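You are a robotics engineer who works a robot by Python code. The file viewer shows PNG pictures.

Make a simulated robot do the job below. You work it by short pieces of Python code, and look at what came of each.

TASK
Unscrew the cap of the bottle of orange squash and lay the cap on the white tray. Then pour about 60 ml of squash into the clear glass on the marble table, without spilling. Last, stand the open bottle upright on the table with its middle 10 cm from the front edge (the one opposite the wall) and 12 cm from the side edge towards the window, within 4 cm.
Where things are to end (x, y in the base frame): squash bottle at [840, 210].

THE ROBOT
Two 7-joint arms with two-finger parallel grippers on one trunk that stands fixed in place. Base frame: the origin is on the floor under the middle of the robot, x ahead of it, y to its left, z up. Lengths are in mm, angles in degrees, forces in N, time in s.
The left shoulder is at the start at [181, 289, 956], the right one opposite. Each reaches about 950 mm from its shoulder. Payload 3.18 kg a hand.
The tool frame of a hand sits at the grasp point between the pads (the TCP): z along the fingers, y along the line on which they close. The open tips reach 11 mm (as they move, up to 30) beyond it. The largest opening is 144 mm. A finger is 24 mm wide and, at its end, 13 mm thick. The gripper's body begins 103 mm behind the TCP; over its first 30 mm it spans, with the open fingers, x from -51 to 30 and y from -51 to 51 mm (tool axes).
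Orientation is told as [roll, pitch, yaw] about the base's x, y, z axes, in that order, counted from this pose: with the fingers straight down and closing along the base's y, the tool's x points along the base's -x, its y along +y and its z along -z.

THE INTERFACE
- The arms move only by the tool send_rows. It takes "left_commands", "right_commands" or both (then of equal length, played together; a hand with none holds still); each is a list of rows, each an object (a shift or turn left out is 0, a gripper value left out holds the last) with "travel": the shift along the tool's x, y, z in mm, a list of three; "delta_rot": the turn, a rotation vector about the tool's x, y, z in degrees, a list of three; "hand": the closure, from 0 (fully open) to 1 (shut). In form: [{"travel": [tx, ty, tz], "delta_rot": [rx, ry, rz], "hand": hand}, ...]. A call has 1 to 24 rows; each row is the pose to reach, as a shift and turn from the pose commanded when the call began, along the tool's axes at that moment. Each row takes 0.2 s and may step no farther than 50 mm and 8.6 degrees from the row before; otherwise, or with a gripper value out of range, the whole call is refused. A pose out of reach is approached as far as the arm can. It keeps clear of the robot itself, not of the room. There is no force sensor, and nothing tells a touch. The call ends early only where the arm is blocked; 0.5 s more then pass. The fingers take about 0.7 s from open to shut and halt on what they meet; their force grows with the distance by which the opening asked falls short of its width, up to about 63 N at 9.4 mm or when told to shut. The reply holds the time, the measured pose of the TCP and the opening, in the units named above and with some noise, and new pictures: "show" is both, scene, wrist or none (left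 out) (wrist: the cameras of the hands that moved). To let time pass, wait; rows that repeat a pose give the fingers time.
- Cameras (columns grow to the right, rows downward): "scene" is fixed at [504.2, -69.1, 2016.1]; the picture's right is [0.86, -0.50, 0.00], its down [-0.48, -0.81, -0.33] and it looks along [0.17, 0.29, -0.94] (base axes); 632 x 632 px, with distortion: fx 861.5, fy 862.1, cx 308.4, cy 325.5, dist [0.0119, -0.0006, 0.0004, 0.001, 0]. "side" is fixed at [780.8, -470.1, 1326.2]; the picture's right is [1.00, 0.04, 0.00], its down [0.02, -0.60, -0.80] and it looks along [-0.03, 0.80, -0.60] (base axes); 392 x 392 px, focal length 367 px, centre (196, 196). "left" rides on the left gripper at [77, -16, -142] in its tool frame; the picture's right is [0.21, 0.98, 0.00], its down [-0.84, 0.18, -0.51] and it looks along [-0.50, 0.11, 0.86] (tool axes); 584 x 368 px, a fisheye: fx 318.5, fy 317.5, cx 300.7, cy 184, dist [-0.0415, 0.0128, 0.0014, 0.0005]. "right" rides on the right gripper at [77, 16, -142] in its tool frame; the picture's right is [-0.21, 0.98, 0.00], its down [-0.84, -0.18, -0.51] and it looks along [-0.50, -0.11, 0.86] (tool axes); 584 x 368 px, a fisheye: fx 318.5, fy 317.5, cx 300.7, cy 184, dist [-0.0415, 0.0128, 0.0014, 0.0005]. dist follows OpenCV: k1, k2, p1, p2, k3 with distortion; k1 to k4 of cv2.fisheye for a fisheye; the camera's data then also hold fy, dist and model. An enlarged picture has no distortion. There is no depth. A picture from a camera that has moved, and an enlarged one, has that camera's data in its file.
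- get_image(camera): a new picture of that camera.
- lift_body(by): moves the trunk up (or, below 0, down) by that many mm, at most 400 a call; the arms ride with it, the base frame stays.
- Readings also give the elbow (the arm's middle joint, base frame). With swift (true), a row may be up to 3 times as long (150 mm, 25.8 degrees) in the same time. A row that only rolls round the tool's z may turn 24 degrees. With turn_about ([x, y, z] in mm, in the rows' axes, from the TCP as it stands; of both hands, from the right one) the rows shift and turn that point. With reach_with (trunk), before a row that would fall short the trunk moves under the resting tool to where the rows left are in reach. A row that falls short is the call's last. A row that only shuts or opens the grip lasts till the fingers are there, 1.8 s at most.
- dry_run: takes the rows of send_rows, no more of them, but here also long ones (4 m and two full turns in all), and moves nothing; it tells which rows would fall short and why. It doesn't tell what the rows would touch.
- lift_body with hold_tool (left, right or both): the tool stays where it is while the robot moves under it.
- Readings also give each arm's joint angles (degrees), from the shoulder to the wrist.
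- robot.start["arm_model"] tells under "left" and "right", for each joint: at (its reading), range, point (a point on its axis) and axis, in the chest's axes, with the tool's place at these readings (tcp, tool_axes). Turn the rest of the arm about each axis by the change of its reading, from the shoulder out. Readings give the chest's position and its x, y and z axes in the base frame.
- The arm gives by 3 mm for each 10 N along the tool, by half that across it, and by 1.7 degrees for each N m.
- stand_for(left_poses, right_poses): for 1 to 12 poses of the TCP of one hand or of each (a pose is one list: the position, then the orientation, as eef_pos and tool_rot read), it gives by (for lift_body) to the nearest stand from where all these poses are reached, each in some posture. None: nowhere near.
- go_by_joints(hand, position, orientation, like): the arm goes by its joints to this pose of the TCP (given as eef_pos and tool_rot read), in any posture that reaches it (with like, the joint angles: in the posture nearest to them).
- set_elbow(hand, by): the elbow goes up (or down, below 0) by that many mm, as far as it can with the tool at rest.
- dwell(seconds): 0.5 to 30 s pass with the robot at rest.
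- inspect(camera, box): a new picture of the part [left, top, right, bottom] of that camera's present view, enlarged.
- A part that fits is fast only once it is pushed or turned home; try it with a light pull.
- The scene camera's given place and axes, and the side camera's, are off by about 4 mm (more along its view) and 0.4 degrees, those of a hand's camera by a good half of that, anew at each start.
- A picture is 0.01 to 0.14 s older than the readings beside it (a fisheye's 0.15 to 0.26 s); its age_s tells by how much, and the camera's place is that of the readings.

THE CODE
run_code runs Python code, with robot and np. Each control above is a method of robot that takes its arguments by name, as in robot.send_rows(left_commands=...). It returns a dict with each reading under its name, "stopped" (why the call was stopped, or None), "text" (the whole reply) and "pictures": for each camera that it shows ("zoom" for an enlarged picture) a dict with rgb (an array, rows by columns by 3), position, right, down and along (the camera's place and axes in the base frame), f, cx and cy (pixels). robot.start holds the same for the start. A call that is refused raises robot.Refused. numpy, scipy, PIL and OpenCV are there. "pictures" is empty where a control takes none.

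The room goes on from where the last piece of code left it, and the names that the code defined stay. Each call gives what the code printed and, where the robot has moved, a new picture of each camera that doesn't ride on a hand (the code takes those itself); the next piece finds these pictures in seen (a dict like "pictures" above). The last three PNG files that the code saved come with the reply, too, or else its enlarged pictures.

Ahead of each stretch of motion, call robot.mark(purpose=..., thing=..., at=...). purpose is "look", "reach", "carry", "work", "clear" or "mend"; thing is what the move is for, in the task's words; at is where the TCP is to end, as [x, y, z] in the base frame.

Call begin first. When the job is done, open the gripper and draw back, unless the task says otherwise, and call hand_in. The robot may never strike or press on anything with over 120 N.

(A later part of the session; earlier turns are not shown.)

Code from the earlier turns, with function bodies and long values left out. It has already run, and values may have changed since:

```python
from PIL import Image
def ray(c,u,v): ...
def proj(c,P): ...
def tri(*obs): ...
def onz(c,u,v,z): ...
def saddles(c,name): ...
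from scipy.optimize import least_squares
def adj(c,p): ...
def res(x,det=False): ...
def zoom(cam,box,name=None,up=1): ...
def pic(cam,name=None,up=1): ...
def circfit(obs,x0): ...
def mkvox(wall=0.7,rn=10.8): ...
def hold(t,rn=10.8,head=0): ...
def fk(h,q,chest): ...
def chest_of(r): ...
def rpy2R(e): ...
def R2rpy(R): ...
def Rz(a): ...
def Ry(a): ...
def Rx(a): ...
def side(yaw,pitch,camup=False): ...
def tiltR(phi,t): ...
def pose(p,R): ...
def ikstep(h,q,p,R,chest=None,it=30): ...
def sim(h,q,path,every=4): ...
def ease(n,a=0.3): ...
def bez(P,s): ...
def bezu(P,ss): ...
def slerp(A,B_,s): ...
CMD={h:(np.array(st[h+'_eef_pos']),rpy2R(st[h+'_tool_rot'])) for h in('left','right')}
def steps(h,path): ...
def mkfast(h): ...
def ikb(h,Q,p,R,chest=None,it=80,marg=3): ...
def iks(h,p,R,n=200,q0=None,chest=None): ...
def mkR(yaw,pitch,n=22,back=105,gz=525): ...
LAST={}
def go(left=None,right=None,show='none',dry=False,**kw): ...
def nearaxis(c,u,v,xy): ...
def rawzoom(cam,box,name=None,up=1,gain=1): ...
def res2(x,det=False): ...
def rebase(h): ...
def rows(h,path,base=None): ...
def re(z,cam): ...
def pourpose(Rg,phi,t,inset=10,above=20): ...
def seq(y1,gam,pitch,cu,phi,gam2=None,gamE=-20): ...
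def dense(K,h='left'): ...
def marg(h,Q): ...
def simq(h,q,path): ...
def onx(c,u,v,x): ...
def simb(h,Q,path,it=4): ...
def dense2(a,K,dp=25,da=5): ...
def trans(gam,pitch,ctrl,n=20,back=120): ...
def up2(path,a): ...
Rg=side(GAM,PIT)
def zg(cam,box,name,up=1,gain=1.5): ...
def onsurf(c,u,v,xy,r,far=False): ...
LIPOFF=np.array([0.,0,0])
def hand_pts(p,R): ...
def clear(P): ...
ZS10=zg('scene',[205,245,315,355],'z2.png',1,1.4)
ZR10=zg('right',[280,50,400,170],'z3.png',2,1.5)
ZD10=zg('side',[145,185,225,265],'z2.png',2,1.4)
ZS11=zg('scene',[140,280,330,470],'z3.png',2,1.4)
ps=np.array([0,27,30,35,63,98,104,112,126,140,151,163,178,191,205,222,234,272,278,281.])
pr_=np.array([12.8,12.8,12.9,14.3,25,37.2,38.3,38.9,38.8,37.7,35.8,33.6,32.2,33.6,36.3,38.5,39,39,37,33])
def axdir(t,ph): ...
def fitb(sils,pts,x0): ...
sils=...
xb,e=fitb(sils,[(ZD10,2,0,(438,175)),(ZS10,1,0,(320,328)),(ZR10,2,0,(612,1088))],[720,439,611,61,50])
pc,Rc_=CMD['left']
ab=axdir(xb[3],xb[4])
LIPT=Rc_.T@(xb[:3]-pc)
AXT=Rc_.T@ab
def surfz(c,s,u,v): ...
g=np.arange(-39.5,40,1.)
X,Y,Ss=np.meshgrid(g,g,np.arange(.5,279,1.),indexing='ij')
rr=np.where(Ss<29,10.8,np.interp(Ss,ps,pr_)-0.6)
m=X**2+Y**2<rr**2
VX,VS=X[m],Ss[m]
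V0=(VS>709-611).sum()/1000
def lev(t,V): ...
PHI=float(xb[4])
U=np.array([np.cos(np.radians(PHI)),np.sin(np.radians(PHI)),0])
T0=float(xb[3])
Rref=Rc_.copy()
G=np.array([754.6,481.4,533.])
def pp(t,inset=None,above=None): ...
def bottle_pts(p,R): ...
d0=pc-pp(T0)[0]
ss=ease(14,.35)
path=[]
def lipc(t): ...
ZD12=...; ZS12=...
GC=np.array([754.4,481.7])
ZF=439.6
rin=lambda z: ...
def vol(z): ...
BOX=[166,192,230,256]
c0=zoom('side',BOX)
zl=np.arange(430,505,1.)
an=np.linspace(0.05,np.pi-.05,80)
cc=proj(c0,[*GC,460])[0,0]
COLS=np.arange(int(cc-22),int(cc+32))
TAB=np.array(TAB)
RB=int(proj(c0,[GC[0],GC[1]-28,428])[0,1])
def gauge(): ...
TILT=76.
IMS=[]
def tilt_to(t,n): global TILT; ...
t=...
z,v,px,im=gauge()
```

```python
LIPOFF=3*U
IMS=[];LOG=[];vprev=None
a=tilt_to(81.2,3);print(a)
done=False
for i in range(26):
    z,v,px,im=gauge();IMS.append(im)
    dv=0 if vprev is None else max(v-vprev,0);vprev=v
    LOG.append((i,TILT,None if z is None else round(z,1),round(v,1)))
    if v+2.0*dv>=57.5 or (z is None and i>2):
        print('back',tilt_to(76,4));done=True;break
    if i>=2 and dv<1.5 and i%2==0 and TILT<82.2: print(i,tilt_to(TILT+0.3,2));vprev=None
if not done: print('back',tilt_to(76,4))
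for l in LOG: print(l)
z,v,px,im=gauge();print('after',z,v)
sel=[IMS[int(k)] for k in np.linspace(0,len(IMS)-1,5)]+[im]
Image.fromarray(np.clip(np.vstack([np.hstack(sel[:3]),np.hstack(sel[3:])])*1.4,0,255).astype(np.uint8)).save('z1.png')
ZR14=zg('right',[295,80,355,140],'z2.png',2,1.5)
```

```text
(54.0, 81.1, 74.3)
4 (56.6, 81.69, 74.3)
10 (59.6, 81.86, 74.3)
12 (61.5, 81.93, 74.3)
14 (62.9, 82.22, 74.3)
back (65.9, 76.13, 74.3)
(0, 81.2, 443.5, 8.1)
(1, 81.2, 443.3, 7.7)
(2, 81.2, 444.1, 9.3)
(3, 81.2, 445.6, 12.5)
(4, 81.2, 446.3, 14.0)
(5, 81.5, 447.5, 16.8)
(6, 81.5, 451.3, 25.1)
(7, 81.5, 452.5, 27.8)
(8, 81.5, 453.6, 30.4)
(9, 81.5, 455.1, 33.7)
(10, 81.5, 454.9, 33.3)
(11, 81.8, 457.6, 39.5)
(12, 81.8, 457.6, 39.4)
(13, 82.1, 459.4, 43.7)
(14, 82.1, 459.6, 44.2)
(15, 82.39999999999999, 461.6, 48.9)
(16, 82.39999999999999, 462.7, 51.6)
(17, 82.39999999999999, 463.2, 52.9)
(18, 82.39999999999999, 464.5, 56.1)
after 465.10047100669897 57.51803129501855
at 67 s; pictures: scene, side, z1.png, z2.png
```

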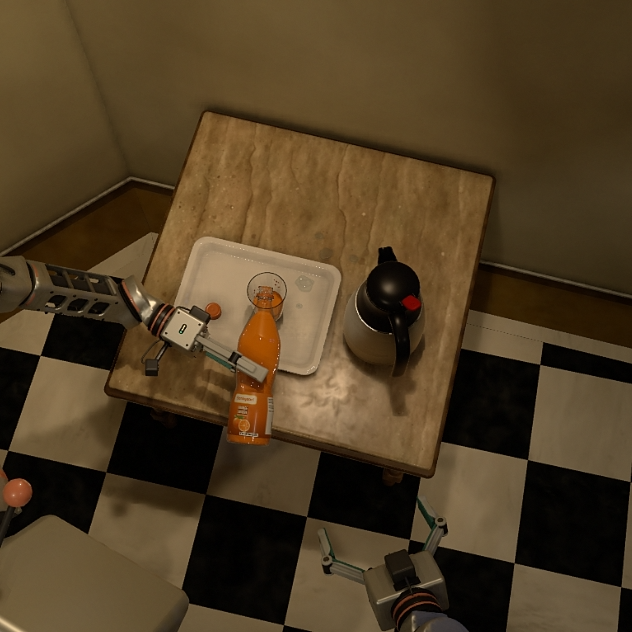

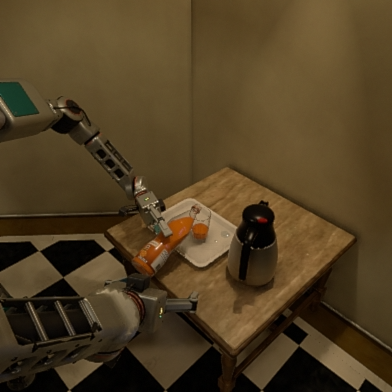

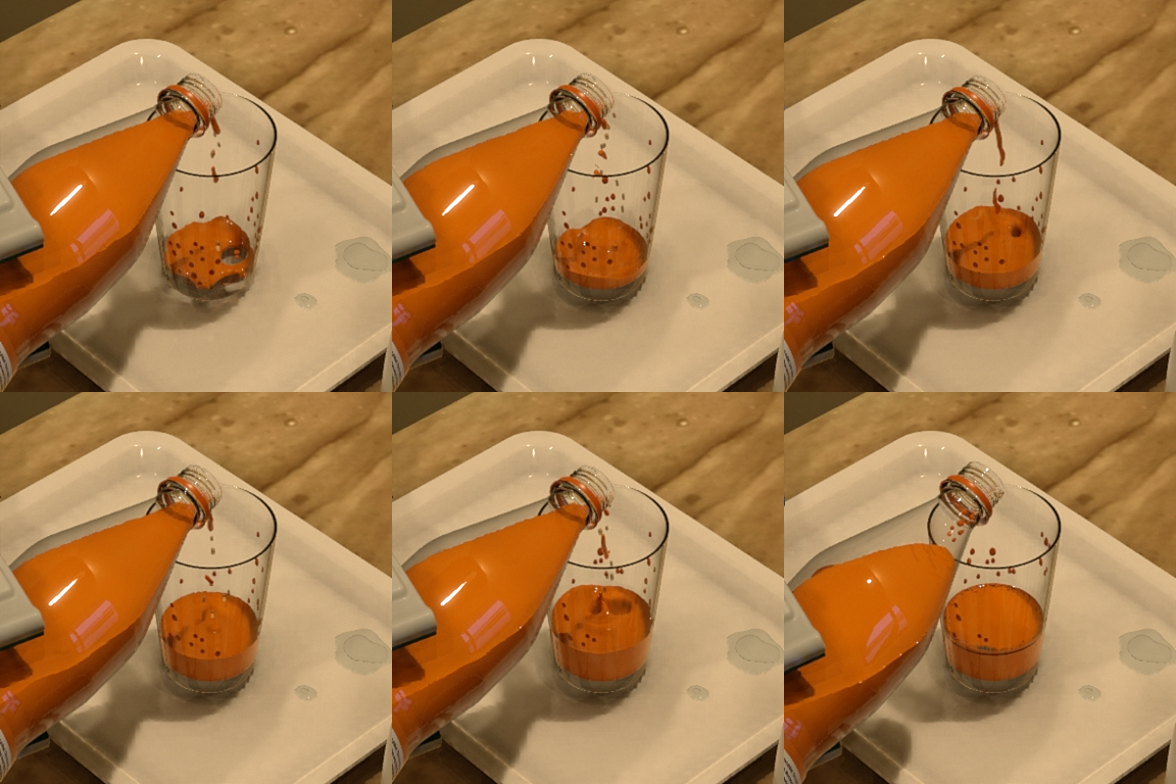

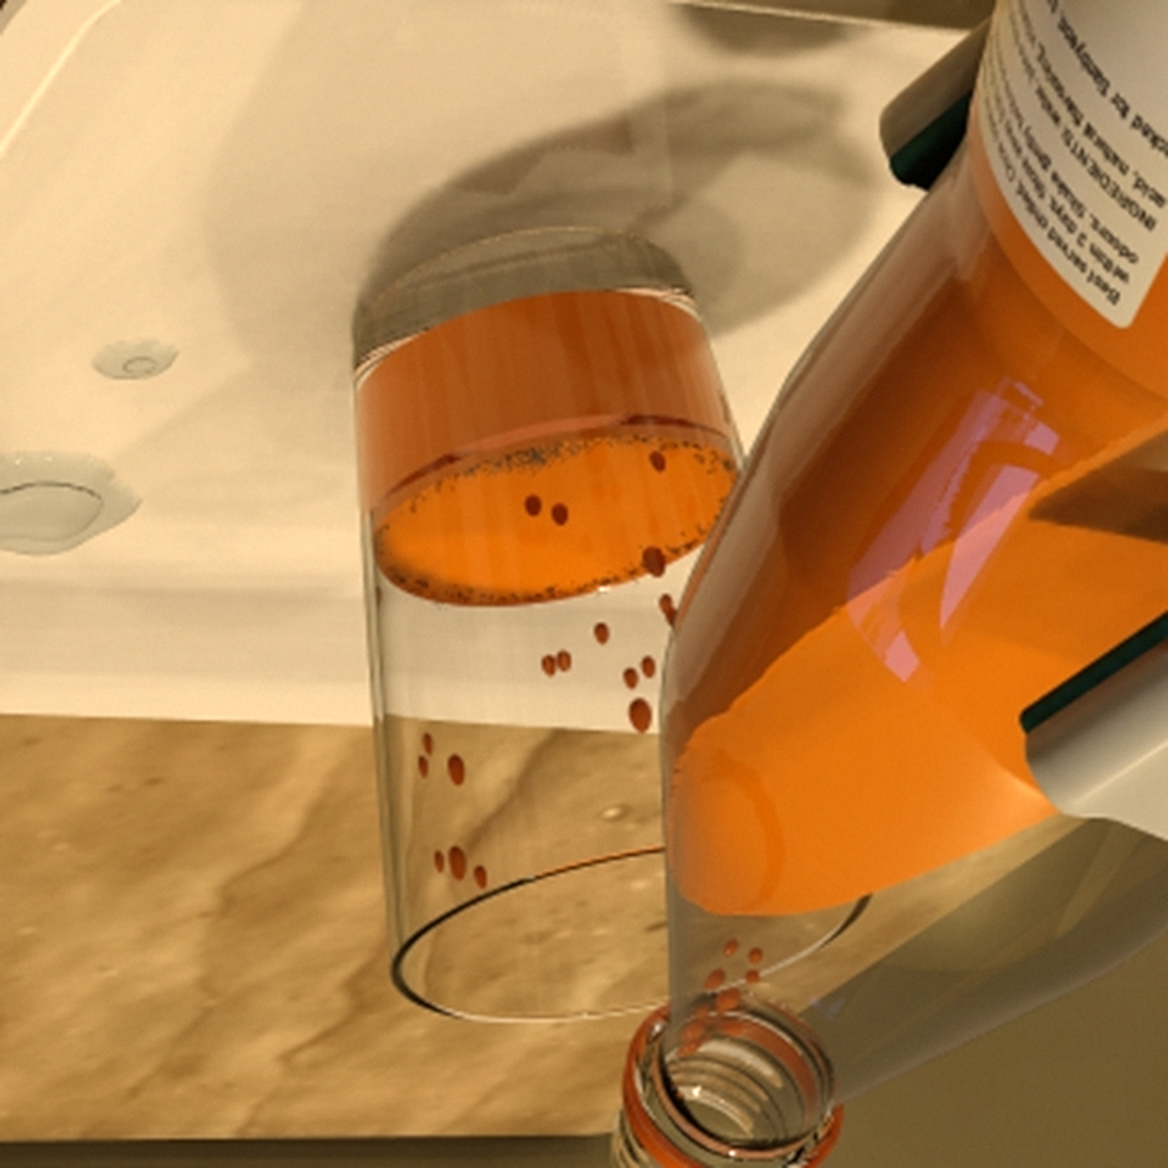

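```python
Gr=(nearaxis(ZR14,392/2,972/2,GC)[0]);print('rimL',nearaxis(ZR14,392/2,972/2,GC))
print('rim fit R',circfit([(ZR14,2,[(393,972),(430,1012),(520,1021),(650,1003),(800,955),(866,900),(660,850),(520,882),(440,920)]),(ZD12,2,[(606,228),(478,305),(352,225)])],[754,482,533,36]))
for nm,u,v,r_,far in[('bottom front',530,302,25.8,False),('top front',545,436,28,False),('top far',570,597,28,True),('base front',520,236,27,False)]:
    print(nm,onsurf(ZR14,u/2,v/2,GC,r_,far))
print('surface',circfit([(ZR14,2,[(374,535),(410,590),(490,606),(570,597),(660,568),(720,525),(690,428),(545,438),(440,474)])],[754,482,465,28]))
ZD15=zg('side',[182,212,222,252],'z1.png',3,1.4)
ZD16=zg('side',[145,185,225,265],'z2.png',2,1.4);ZS16=zg('scene',[140,260,330,450],'z3.png',2,1.4)
```

```text
rimL (array([787.9, 473. , 533.3]), 34.6)
rim fit R (array([753.5, 479.8, 534.9,  35.8]), array([-0.8,  0.1,  0. , -1.2,  0.5,  1.1, -0.2, -0.2, -0.8,  1.4,  1.1, -1.1]))
bottom front [745.8 457.4 443.5]
top front [746.7 454.8 465.8]
top far [758.2 509.4 467.7]
base front [745.3 456.3 433.4]
surface (array([ 628.1, -138.7,  745.1,    0. ]), array([-0., -0.,  0.,  0.,  0., -0.,  0., -0., -0.]))
at 67 s; pictures: z1.png, z2.png, z3.png
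```

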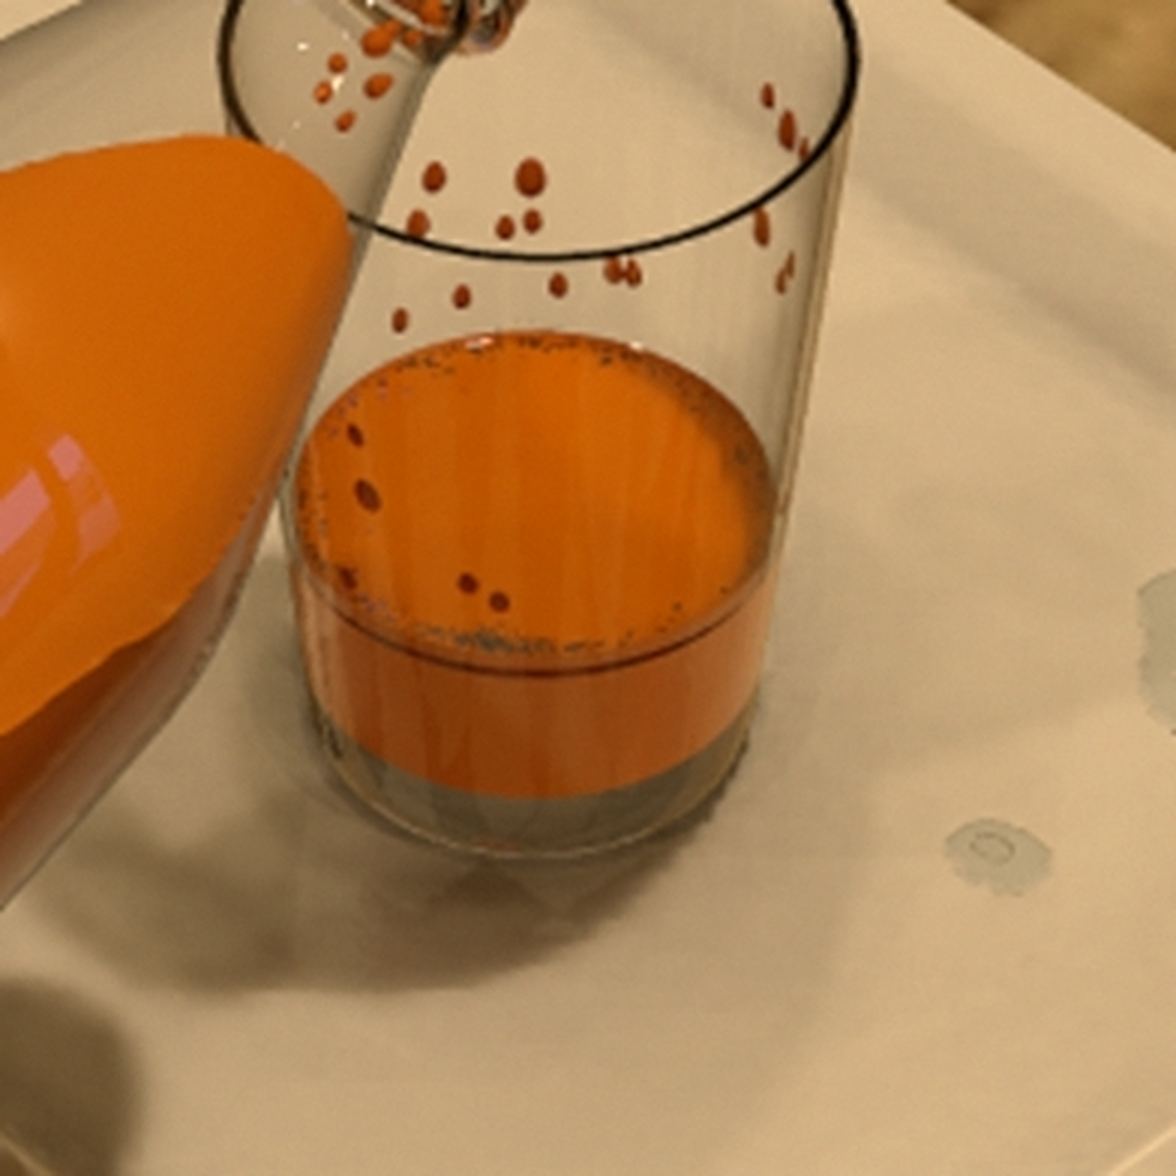

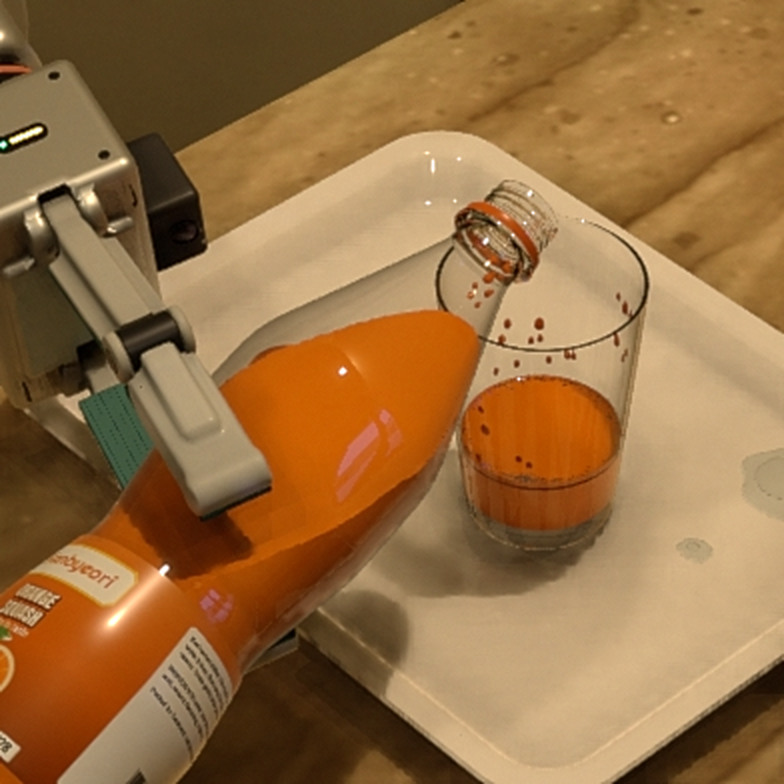

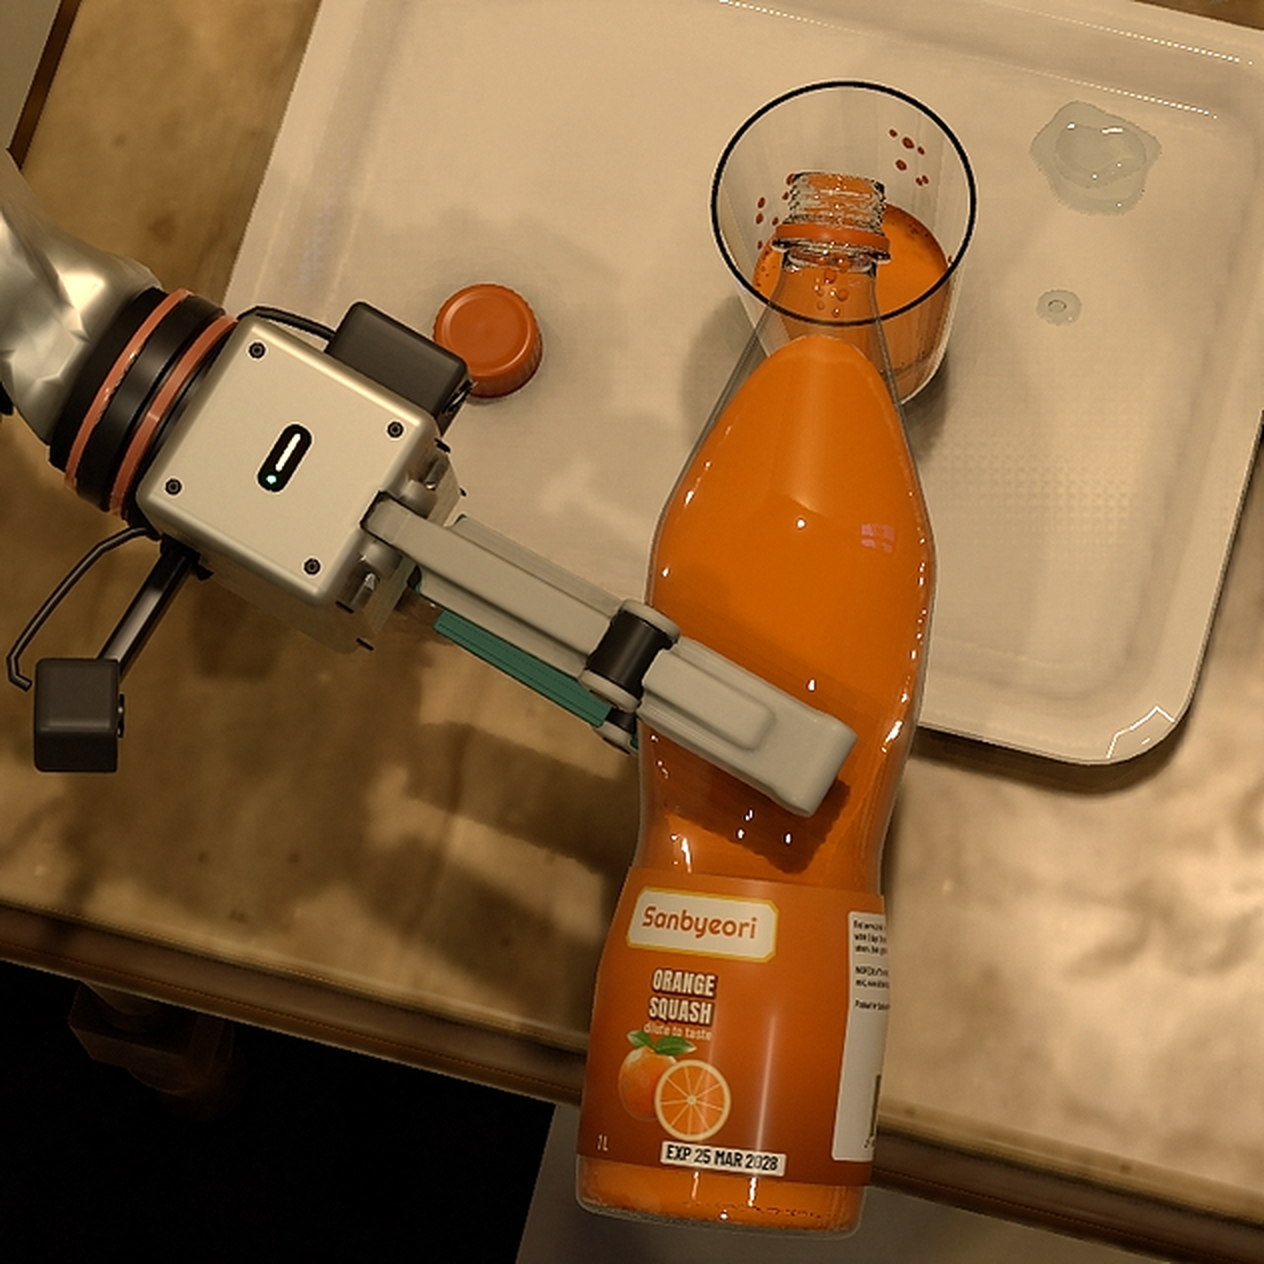

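```python
for nm,u,v,r_,far in[('bottom front',535,799,25.7,False),('top front',535,657,28,False),('dark line',535,674,28,False),('top far',535,330,28,True),('base front',535,856,26.5,False),('rim front',545,258,35.5,False)]:
    print(nm,onsurf(ZD15,u/3,v/3,GC,r_,far))
print('surface dia',nearaxis(ZD15,295/3,492/3,GC),nearaxis(ZD15,776/3,500/3,GC))
p,R=CMD['left'];xl=p+R@LIPT;a0=R@AXT
sil2=[(ZS16,2,[(715,385),(665,510),(648,590),(640,800),(602,940),(580,1150),(895,380),(925,490),(936,570),(922,720),(884,860),(886,980),(868,1170)]),
(ZD16,2,[(350,288),(245,342),(480,350),(440,470),(340,590),(240,680),(215,745)])]
xb,e=fitb(sil2,[(ZD16,2,0,(528,208)),(ZS16,2,0,(838,177))],[*xl,76,PHI]);ab=axdir(xb[3],xb[4]);print(xb.round(1),e,'expected',xl.round(1))
tip1=tri((ZS16,817/2,335/2),(ZD16,466/2,320/2));lip1=tri((ZD16,528/2,208/2),(ZS16,838/2,177/2))
tip0=tri((ZS12,337,295),(ZD12,398/2,246/2));lip0=tri((ZD12,453/2,137/2),(ZS12,347,189))
print(tip0,lip0,tip1,lip1)
d0_=tip0[0]-lip0[0];d1_=tip1[0]-lip1[0];print(d0_,d1_,'s',-d0_@ab,-d1_@ab)
def tip_s(t,V):
    L_=lev(t,V);s_=np.arange(25,100,.1);h=-s_*np.cos(np.radians(t))-(np.interp(s_,ps,pr_)-.6)*np.sin(np.radians(t));return s_[np.argmax(h<L_)].round(1),round(L_,1)
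for v in(0,40,50,60,70): print(v,tip_s(76,V0-v),tip_s(75.3,V0-v))
```

```text
bottom front [756.2 456.1 438.7]
top front [756.  453.7 463.6]
dark line [756.1 453.8 461. ]
top far [754.3 509.7 464.9]
base front [756.4 455.3 430.2]
rim front [756.7 446.3 531.5]
surface dia (array([726.8, 480.3, 464.2]), 27.6) (array([783.7, 481.5, 464.2]), 29.3)
[750.  474.7 570.1  74.9  53.3] 1.0864605100747098 expected [749.3 474.2 571.6]
(array([732.2, 452.1, 547. ]), [1.1, 1.1]) (array([747.7, 473.1, 569.8]), [0.1, 0.1]) (array([728.6, 448.3, 541.5]), [1.8, 1.8]) (array([749.9, 474.9, 569.8]), [0.0, 0.0])
[-15.5 -21.  -22.8] [-21.3 -26.6 -28.3] s 31.147643214736757 40.26478296292564
0 (np.float64(25.0), np.float64(-16.3)) (np.float64(25.0), np.float64(-17.7))
40 (np.float64(32.4), np.float64(-20.4)) (np.float64(34.6), np.float64(-21.9))
50 (np.float64(34.2), np.float64(-21.3)) (np.float64(36.2), np.float64(-22.9))
60 (np.float64(35.7), np.float64(-22.1)) (np.float64(37.7), np.float64(-23.8))
70 (np.float64(37.2), np.float64(-23.1)) (np.float64(39.2), np.float64(-24.7))
at 67 s; pictures: none, as the robot has not moved
```

```python
ZJ1=zg('scene',[320,290,460,490],'z1.png',1,1.5);ZJ2=zg('right',[135,0,295,225],'z2.png',2,1.6);ZJ3=zg('side',[200,190,320,370],'z3.png',2,1.6)
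print(ZJ1['rgb'].shape,ZJ2['rgb'].shape,ZJ3['rgb'].shape)
```

```text
(632, 632, 3) (584, 584, 3) (392, 392, 3)
at 67 s; pictures: z1.png, z2.png, z3.png
```

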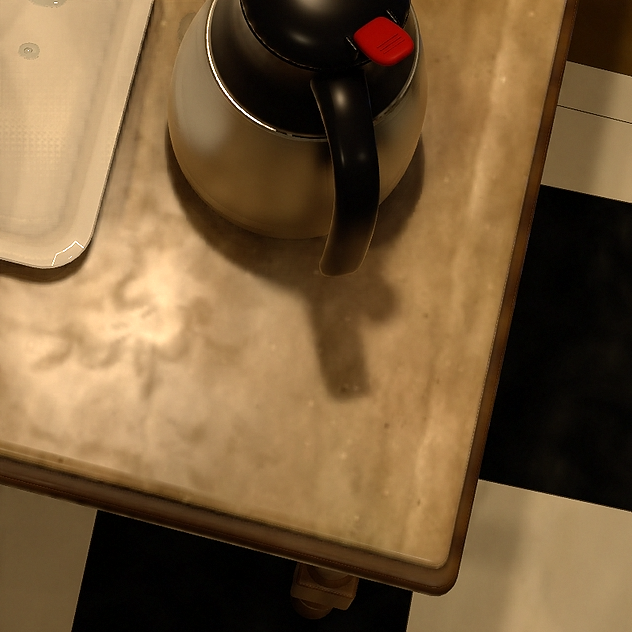

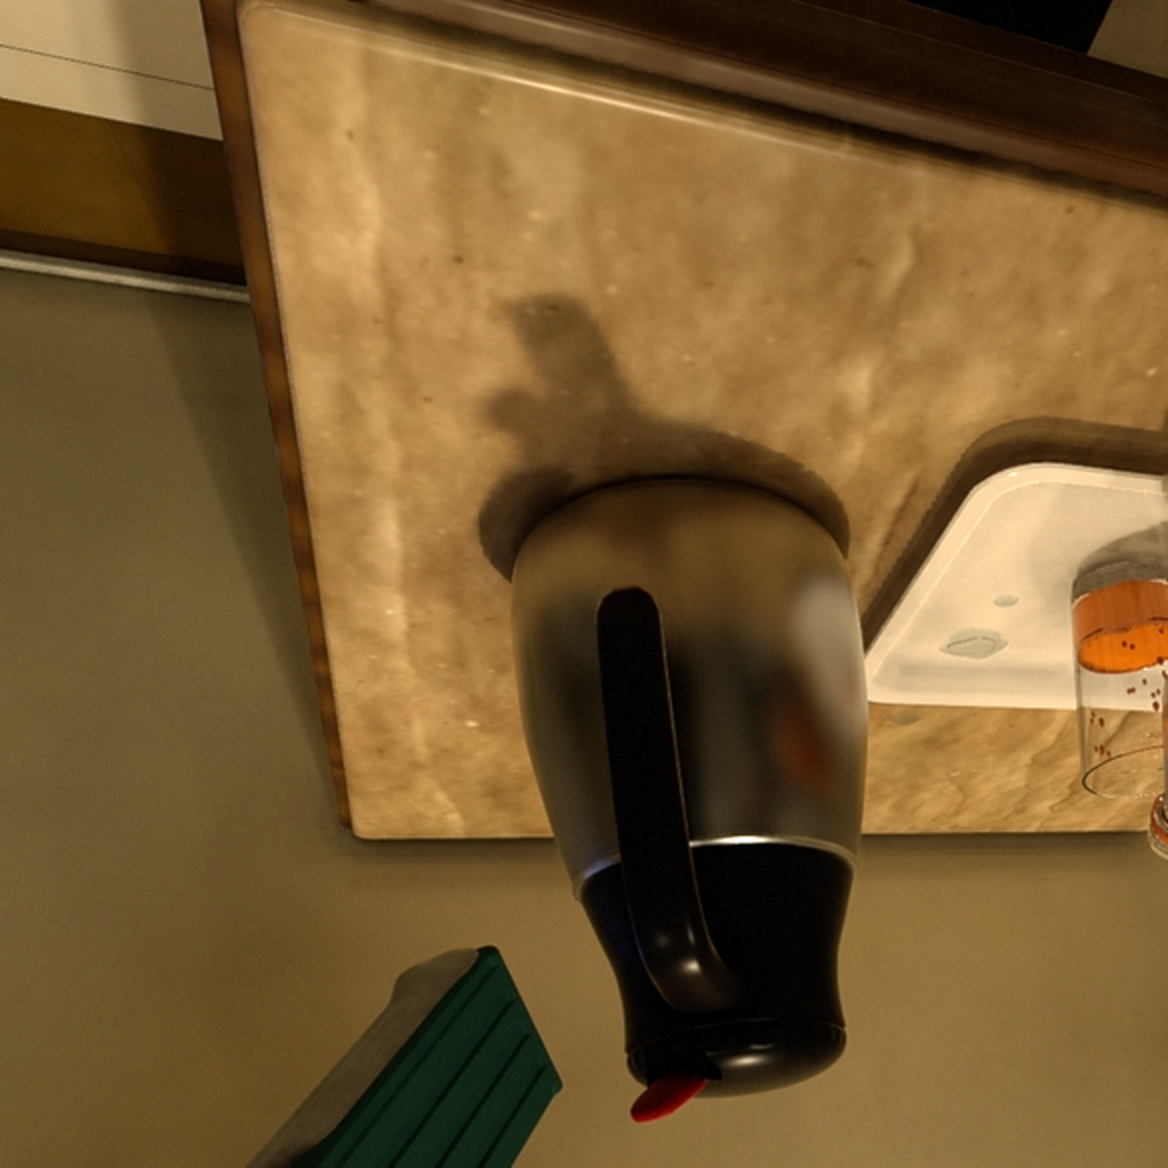

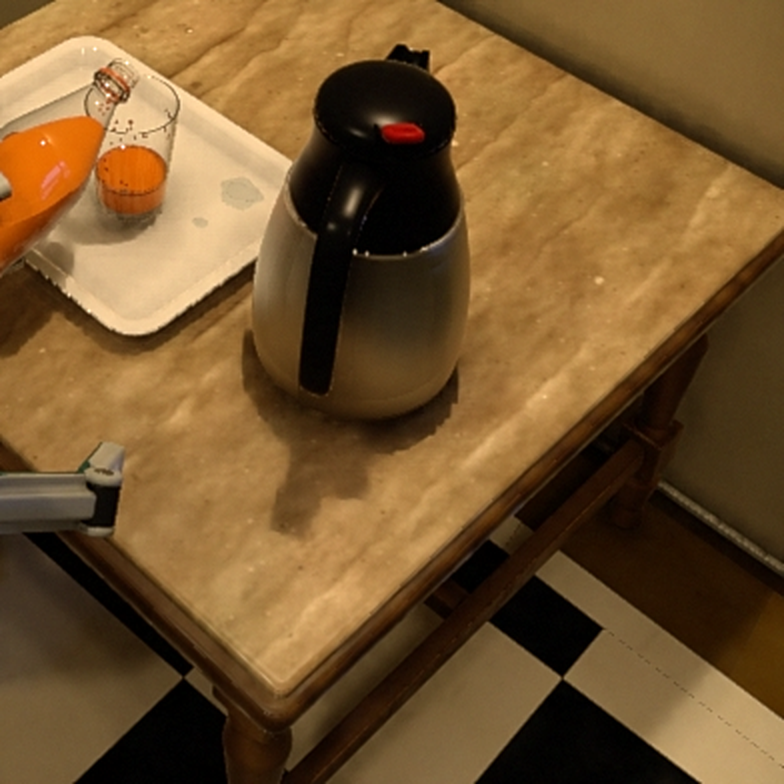

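```python
print('tipL',tri((ZJ1,321,270),(ZJ2,658/2,600/2),(ZJ3,300/2,386/2)))
print('tipR',tri((ZJ1,358,270),(ZJ2,602/2,602/2),(ZJ3,329/2,392/2)))
print('knee',tri((ZJ1,351,160),(ZJ2,668/2,930/2),(ZJ3,336/2,240/2)))
print('red',tri((ZJ1,386,42),(ZJ2,665/2,1098/2),(ZJ3,403/2,133/2)))
print('corner',tri((ZJ1,443,566),(ZJ3,283/2,695/2),(ZJ2,245/2,8/2)))
print('spot',tri((ZJ1,503,76),(ZJ2,473/2,723/2),(ZJ3,599/2,280/2)))
for u,v in[(512,600),(866,690),(575,890),(860,865),(626,1050),(845,1035)]: print(nearaxis(ZJ2,u/2,v/2,[921,334]))
print('edges',onz(ZJ1,0,447,427),onz(ZJ1,430,563,427),onz(ZJ1,452,545,427),onz(ZJ1,566,0,427))
```

```text
tipL (array([871.8, 232.5, 506.6]), [0.6, 3.3, 2.9])
tipR (array([889.6, 223.4, 507.8]), [2.2, 3.3, 1.9])
knee (array([889.8, 250.8, 622.8]), [2.3, 1.8, 3.2])
red (array([926.1, 286.5, 678.1]), [0.5, 1.1, 0.7])
corner (array([858.5,  61.7, 425.7]), [1.2, 2.4, 3.1])
spot (array([1047.3,  304.7,  500.1]), [27.0, 27.7, 43.4])
(array([977. , 288.2, 450.9]), 72.3)
(array([851.7, 364.8, 502.4]), 75.8)
(array([966.7, 298.7, 582.1]), 57.7)
(array([864.4, 360.8, 582.7]), 62.6)
(array([956.3, 308.1, 651.9]), 43.7)
(array([879.5, 355.1, 656.6]), 46.6)
edges [669.7 251.6 427. ] [852.   65.8 427. ] [868.9  68.2 427. ] [1119.   320.4  427. ]
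at 67 s; pictures: none, as the robot has not moved
```

```python
p,R=CMD['left'];AX2=R.T@ab;AXT=(AXT+AX2)/np.linalg.norm(AXT+AX2);LIPT=R.T@(xb[:3]-p)
a0=R@AXT;t0_=np.degrees(np.arccos(a0[2]));PH0=np.degrees(np.arctan2(a0[1],a0[0]))
Rup=tiltR(PH0,-t0_)@R;BOT=LIPT-281*AXT
print(t0_,PH0,'bottom in tool',BOT.round(1))
JH=np.array([np.array([881,227,503.])*(1-k)+np.array([890,250,625.])*k for k in np.linspace(0,1,40)])
def jclear(P):
    rj=np.interp(P[:,2],[427,450,500,582,630,655,680,690],[68,73,76,61,47,47,52,0]);body=np.hypot(np.maximum(np.linalg.norm(P[:,:2]-[921,335],axis=1)-rj,0),np.maximum(P[:,2]-690,0)).min()
    return round(body),round(np.linalg.norm(P[:,None]-JH,axis=2).min()-12)
END=np.array([824,200.]);ZT=427.5
Rend=Rz(40)@Rup;pend=np.r_[END,ZT]-Rend@BOT
ps0=p.copy()
def ret(s):
    t=t0_*np.interp(s,[0,.35,.9,1],[1,.69,.07,0]);Rr=tiltR(PH0,t)@Rz(40*np.clip((s-.15)/.85,0,1))@Rup
    xy=bezu([ps0[:2],[750,345],pend[:2]+[-45,40],pend[:2]],[s])[0]
    low=(Rr@BOT)[2]-37*np.sin(np.radians(t));m0=ps0[2]+(R@BOT)[2]-37*np.sin(np.radians(t0_))-ZT
    return np.r_[xy,ZT+np.interp(s,[0,.3,.6,1],[m0,26,14,8])-low],Rr
for s in np.linspace(0,1,11):
    x=ret(s);bp=bottle_pts(*x);hp=hand_pts(*x);print(round(s,1),x[0].round(),'bot',(x[0]+x[1]@BOT).round(),clear(bp),jclear(bp),'hand',clear(hp),jclear(hp))
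path=[ret(0.75*s) for s in ease(20,.3)]
t=go(path,dry=True);t2=go(path[::2]+[ret(s) for s in(.85,1)]+[(pend,Rend),(pend-120*Rend[:,2],Rend)],dry=True)
CH=chest_of(LAST);Q,E=simb('left',np.array(LAST['left_joint angles'])[None],path+[ret(s) for s in np.linspace(.77,1,8)],it=6);print(Q[::3,0].round(),E.max())
```

```text
75.43312120588217 53.36246677057014 bottom in tool [115.4  13.3  59.9]
0.0 [655. 363. 535.] bot [588. 256. 499.] (41, 13) (133, 200) hand (43, 69) (164, 218)
0.1 [678. 356. 545.] bot [614. 254. 495.] (34, 27) (112, 177) hand (48, 45) (137, 195)
0.2 [699. 345. 553.] bot [639. 249. 490.] (31, 45) (93, 153) hand (60, 30) (115, 171)
0.3 [718. 331. 561.] bot [663. 242. 484.] (28, 63) (75, 129) hand (68, 43) (97, 146)
0.4 [735. 314. 568.] bot [686. 234. 477.] (24, 85) (61, 105) hand (78, 61) (82, 123)
0.5 [749. 295. 573.] bot [709. 227. 469.] (20, 110) (49, 83) hand (74, 81) (69, 105)
0.6 [762. 275. 575.] bot [731. 221. 460.] (16, 134) (43, 64) hand (80, 104) (60, 91)
0.7 [774. 255. 577.] bot [754. 216. 454.] (14, 157) (53, 48) hand (87, 130) (55, 82)
0.8 [786. 234. 576.] bot [777. 211. 447.] (12, 179) (58, 37) hand (91, 154) (53, 67)
0.9 [799. 214. 571.] bot [801. 207. 440.] (10, 200) (56, 28) hand (93, 175) (53, 51)
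1.0 [815. 197. 566.] bot [824. 200. 436.] (-6, 214) (52, 14) hand (93, 196) (55, 35)
every row is in reach [array([13.6,  5.2])]
every row is in reach [array([120. ,  11.9])]
[[ 87.  65. -97.  75.   8.  65.  97.]
 [ 89.  65. -97.  76.   8.  61.  97.]
 [ 94.  66. -96.  82.   8.  46.  99.]
 [100.  67. -97.  93.  11.  20. 105.]
 [ 99.  64. -91. 103.  16. -10. 107.]
 [ 95.  57. -86. 108.  15. -37. 112.]
 [ 94.  53. -85. 108.  14. -48. 115.]
 [ 93.  49. -84. 107.  12. -58. 116.]
 [ 91.  41. -84. 104.   9. -71. 119.]
 [ 90.  34. -83.  98.   8. -80. 121.]] 4.4314820685945895e-08
at 67 s; pictures: scene, side
```

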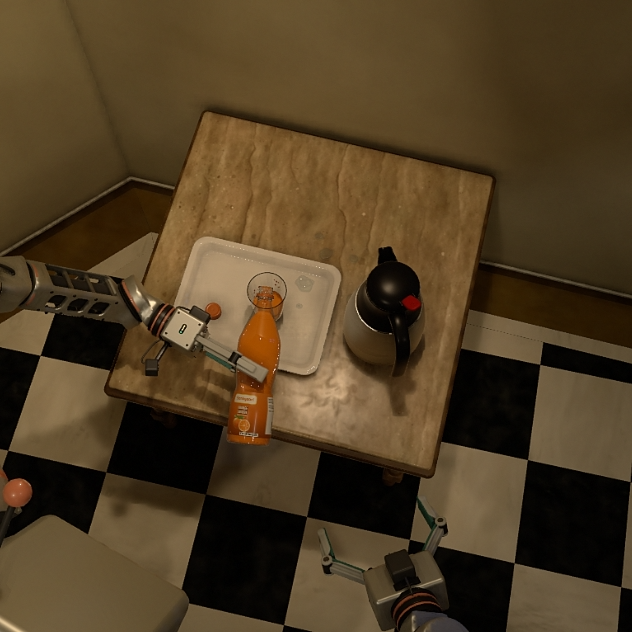

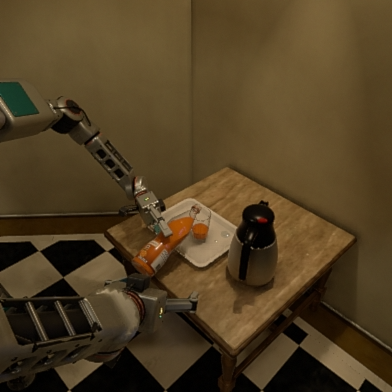

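```python
La=zoom('left',[220,0,440,220])
robot.mark(purpose='carry',thing='squash bottle',at=[float(x) for x in pend])
r=go(path)
Lb=zoom('left',[220,0,440,220]);Image.fromarray(np.clip(np.hstack([La['rgb'],Lb['rgb']])*1.5,0,255).astype(np.uint8)).save('z1.png')
ZD17=zg('side',[150,200,270,320],'z2.png',2,1.4);ZR17=zg('right',[170,0,400,300],'z3.png',2,1.5)
p,R=CMD['left'];print(proj(ZD17,[p+R@LIPT,p+R@BOT])*2,proj(ZR17,[p+R@LIPT,p+R@BOT])*2)
```

```text
left [778.8, 242.7, 577.4] err [-1.3 -1.7  0.7] [-0.2  0.2 -0.3] w 74.3 [93.9, 52.7, -84.5, 108.1, 14.0, -48.8, 114.1]
t 71.5 stopped None
[[473.24359807  56.27415212]
 [331.21830744 615.95306969]] [[566.78205696 881.54204156]
 [520.52896648 214.68041825]]
at 72 s; pictures: scene, side, z1.png, z2.png, z3.png
```

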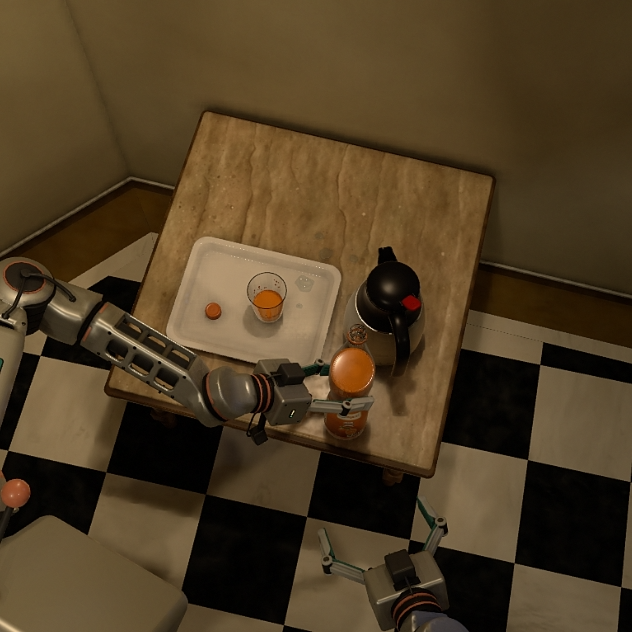

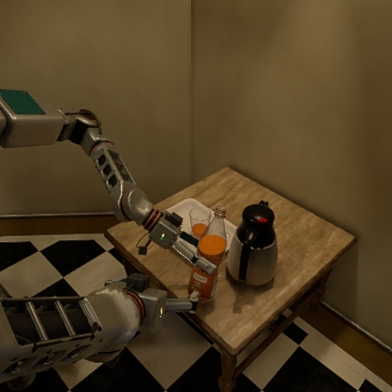

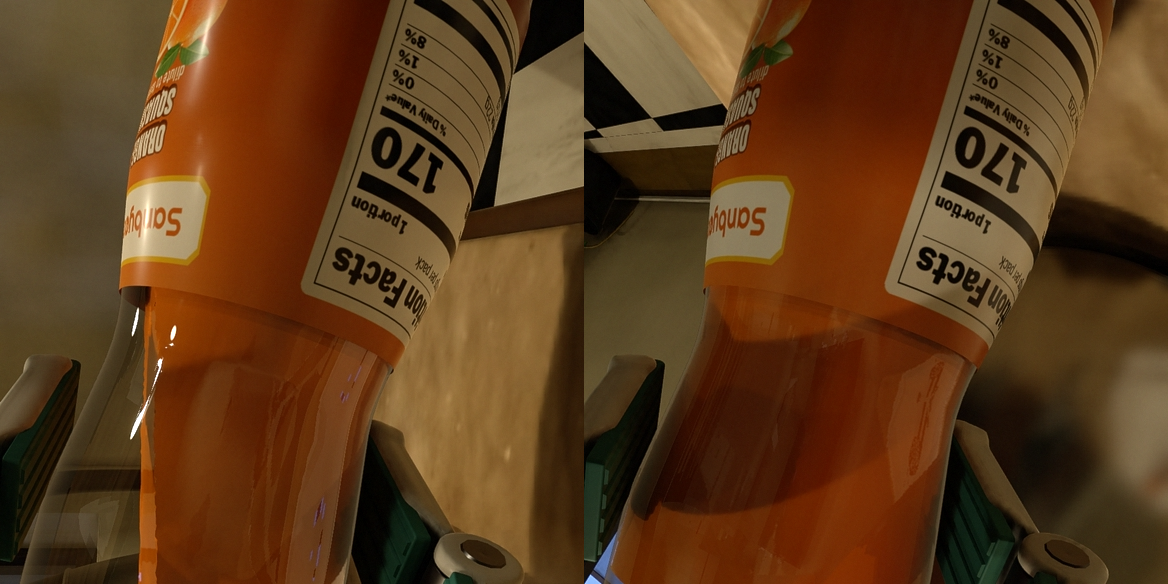

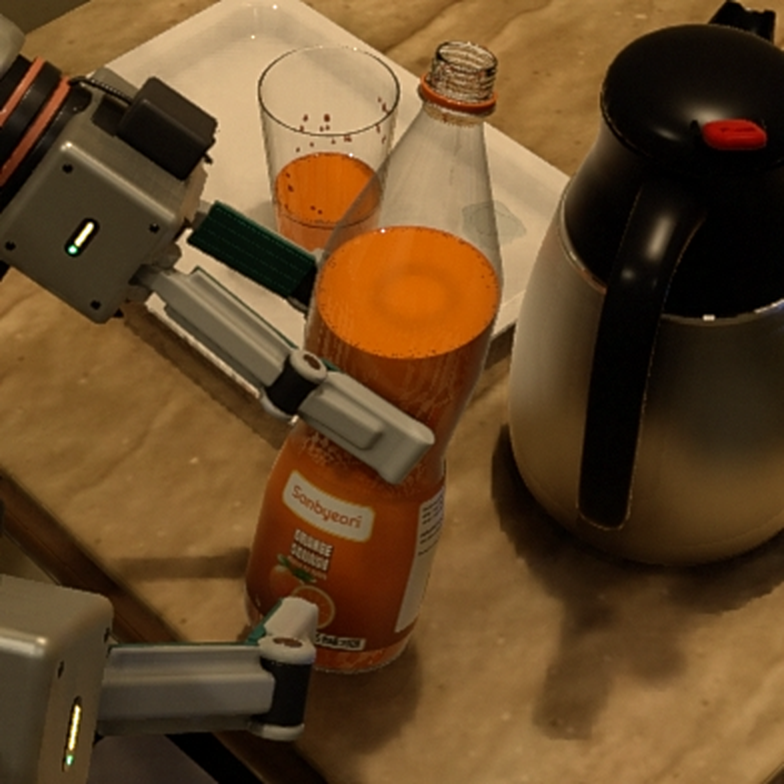

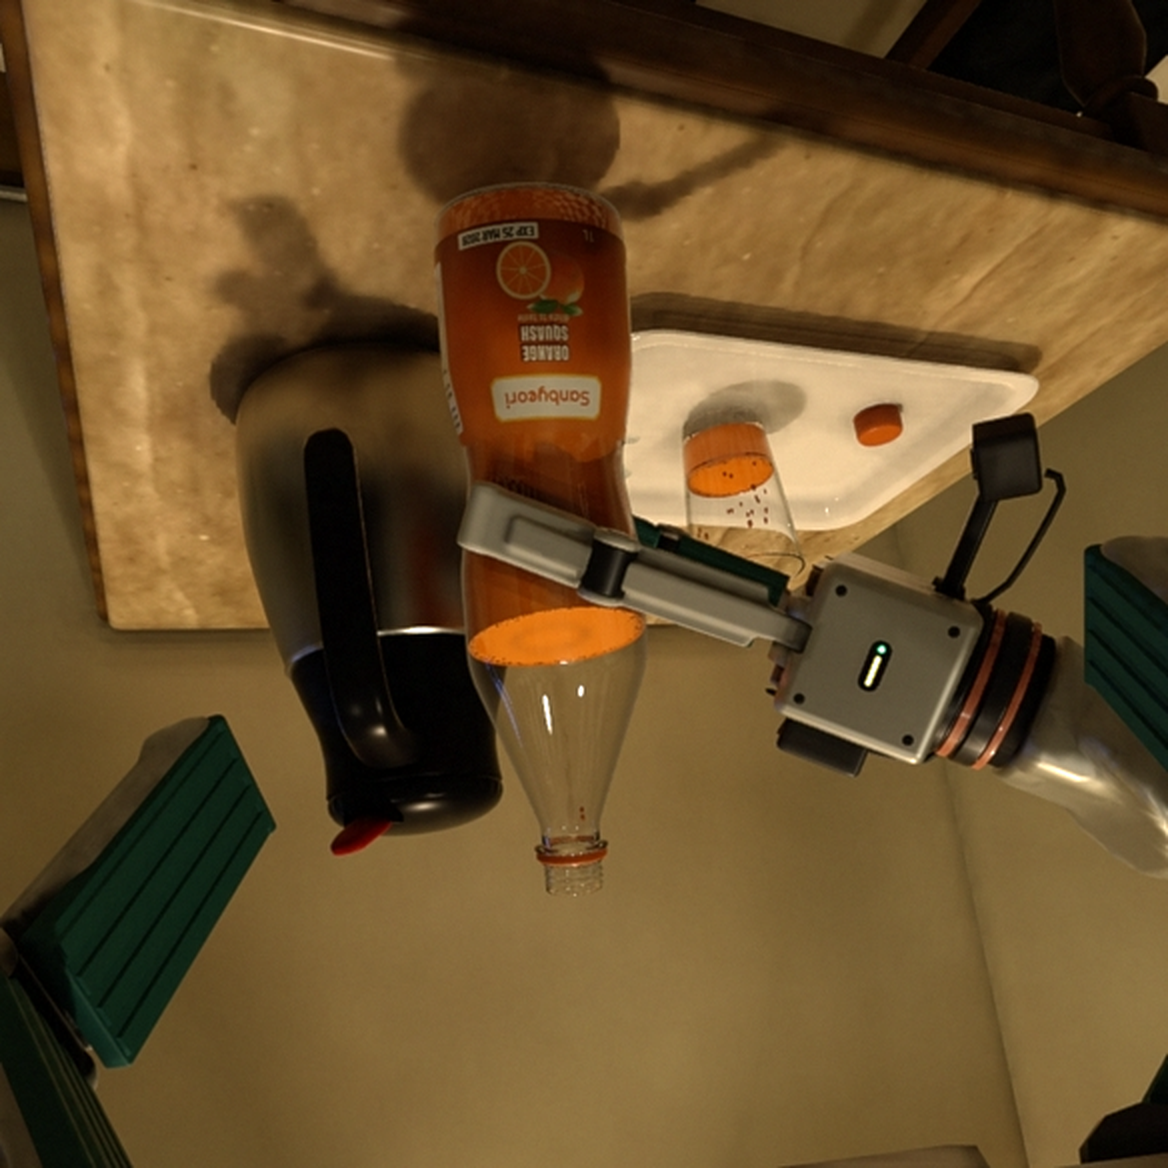

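```python
ZS17=zg('scene',[300,310,430,440],'z1.png',2,1.4)
p,R=CMD['left'];a0=R@AXT
sil3=[(ZD17,2,[(385,160),(335,230),(308,295),(262,500),(247,570),(492,180),(502,280),(487,360),(446,490),(422,610)]),
(ZR17,2,[(434,250),(446,370),(463,600),(490,720),(520,780),(626,250),(631,370),(624,470),(646,650),(628,730),(610,785)])]
xb,e=fitb(sil3,[(ZD17,2,0,(466,59)),(ZR17,2,0,(575,886))],[*(p+R@LIPT),17,53]);ab=axdir(xb[3],xb[4])
print(xb.round(1),e,'expected',(p+R@LIPT).round(1),np.degrees(np.arccos(a0[2])),np.degrees(np.arctan2(a0[1],a0[0])))
pm=np.array(LAST['left_eef_pos']);Rm=rpy2R(LAST['left_tool_rot'])
print('axis in tool',(Rm.T@ab).round(3),AXT.round(3),'lip',(Rm.T@(xb[:3]-pm)).round(1),LIPT.round(1))
print('liquid',tri((ZD17,408/2,292/2),(ZR17,556/2,636/2)))
```

```text
[813.4 279.6 720.5  16.1  50.8] 1.0893113117790905 expected [817.1 283.  717.9] 18.035373524679063 53.36246677057012
axis in tool [-0.906 -0.122 -0.405] [-0.915 -0.085 -0.395] lip [-141.1  -13.2  -54.5] [-141.6  -10.5  -51.2]
liquid (array([793.5, 252.2, 616.1]), [1.0, 1.0])
at 72 s; pictures: z1.png
```

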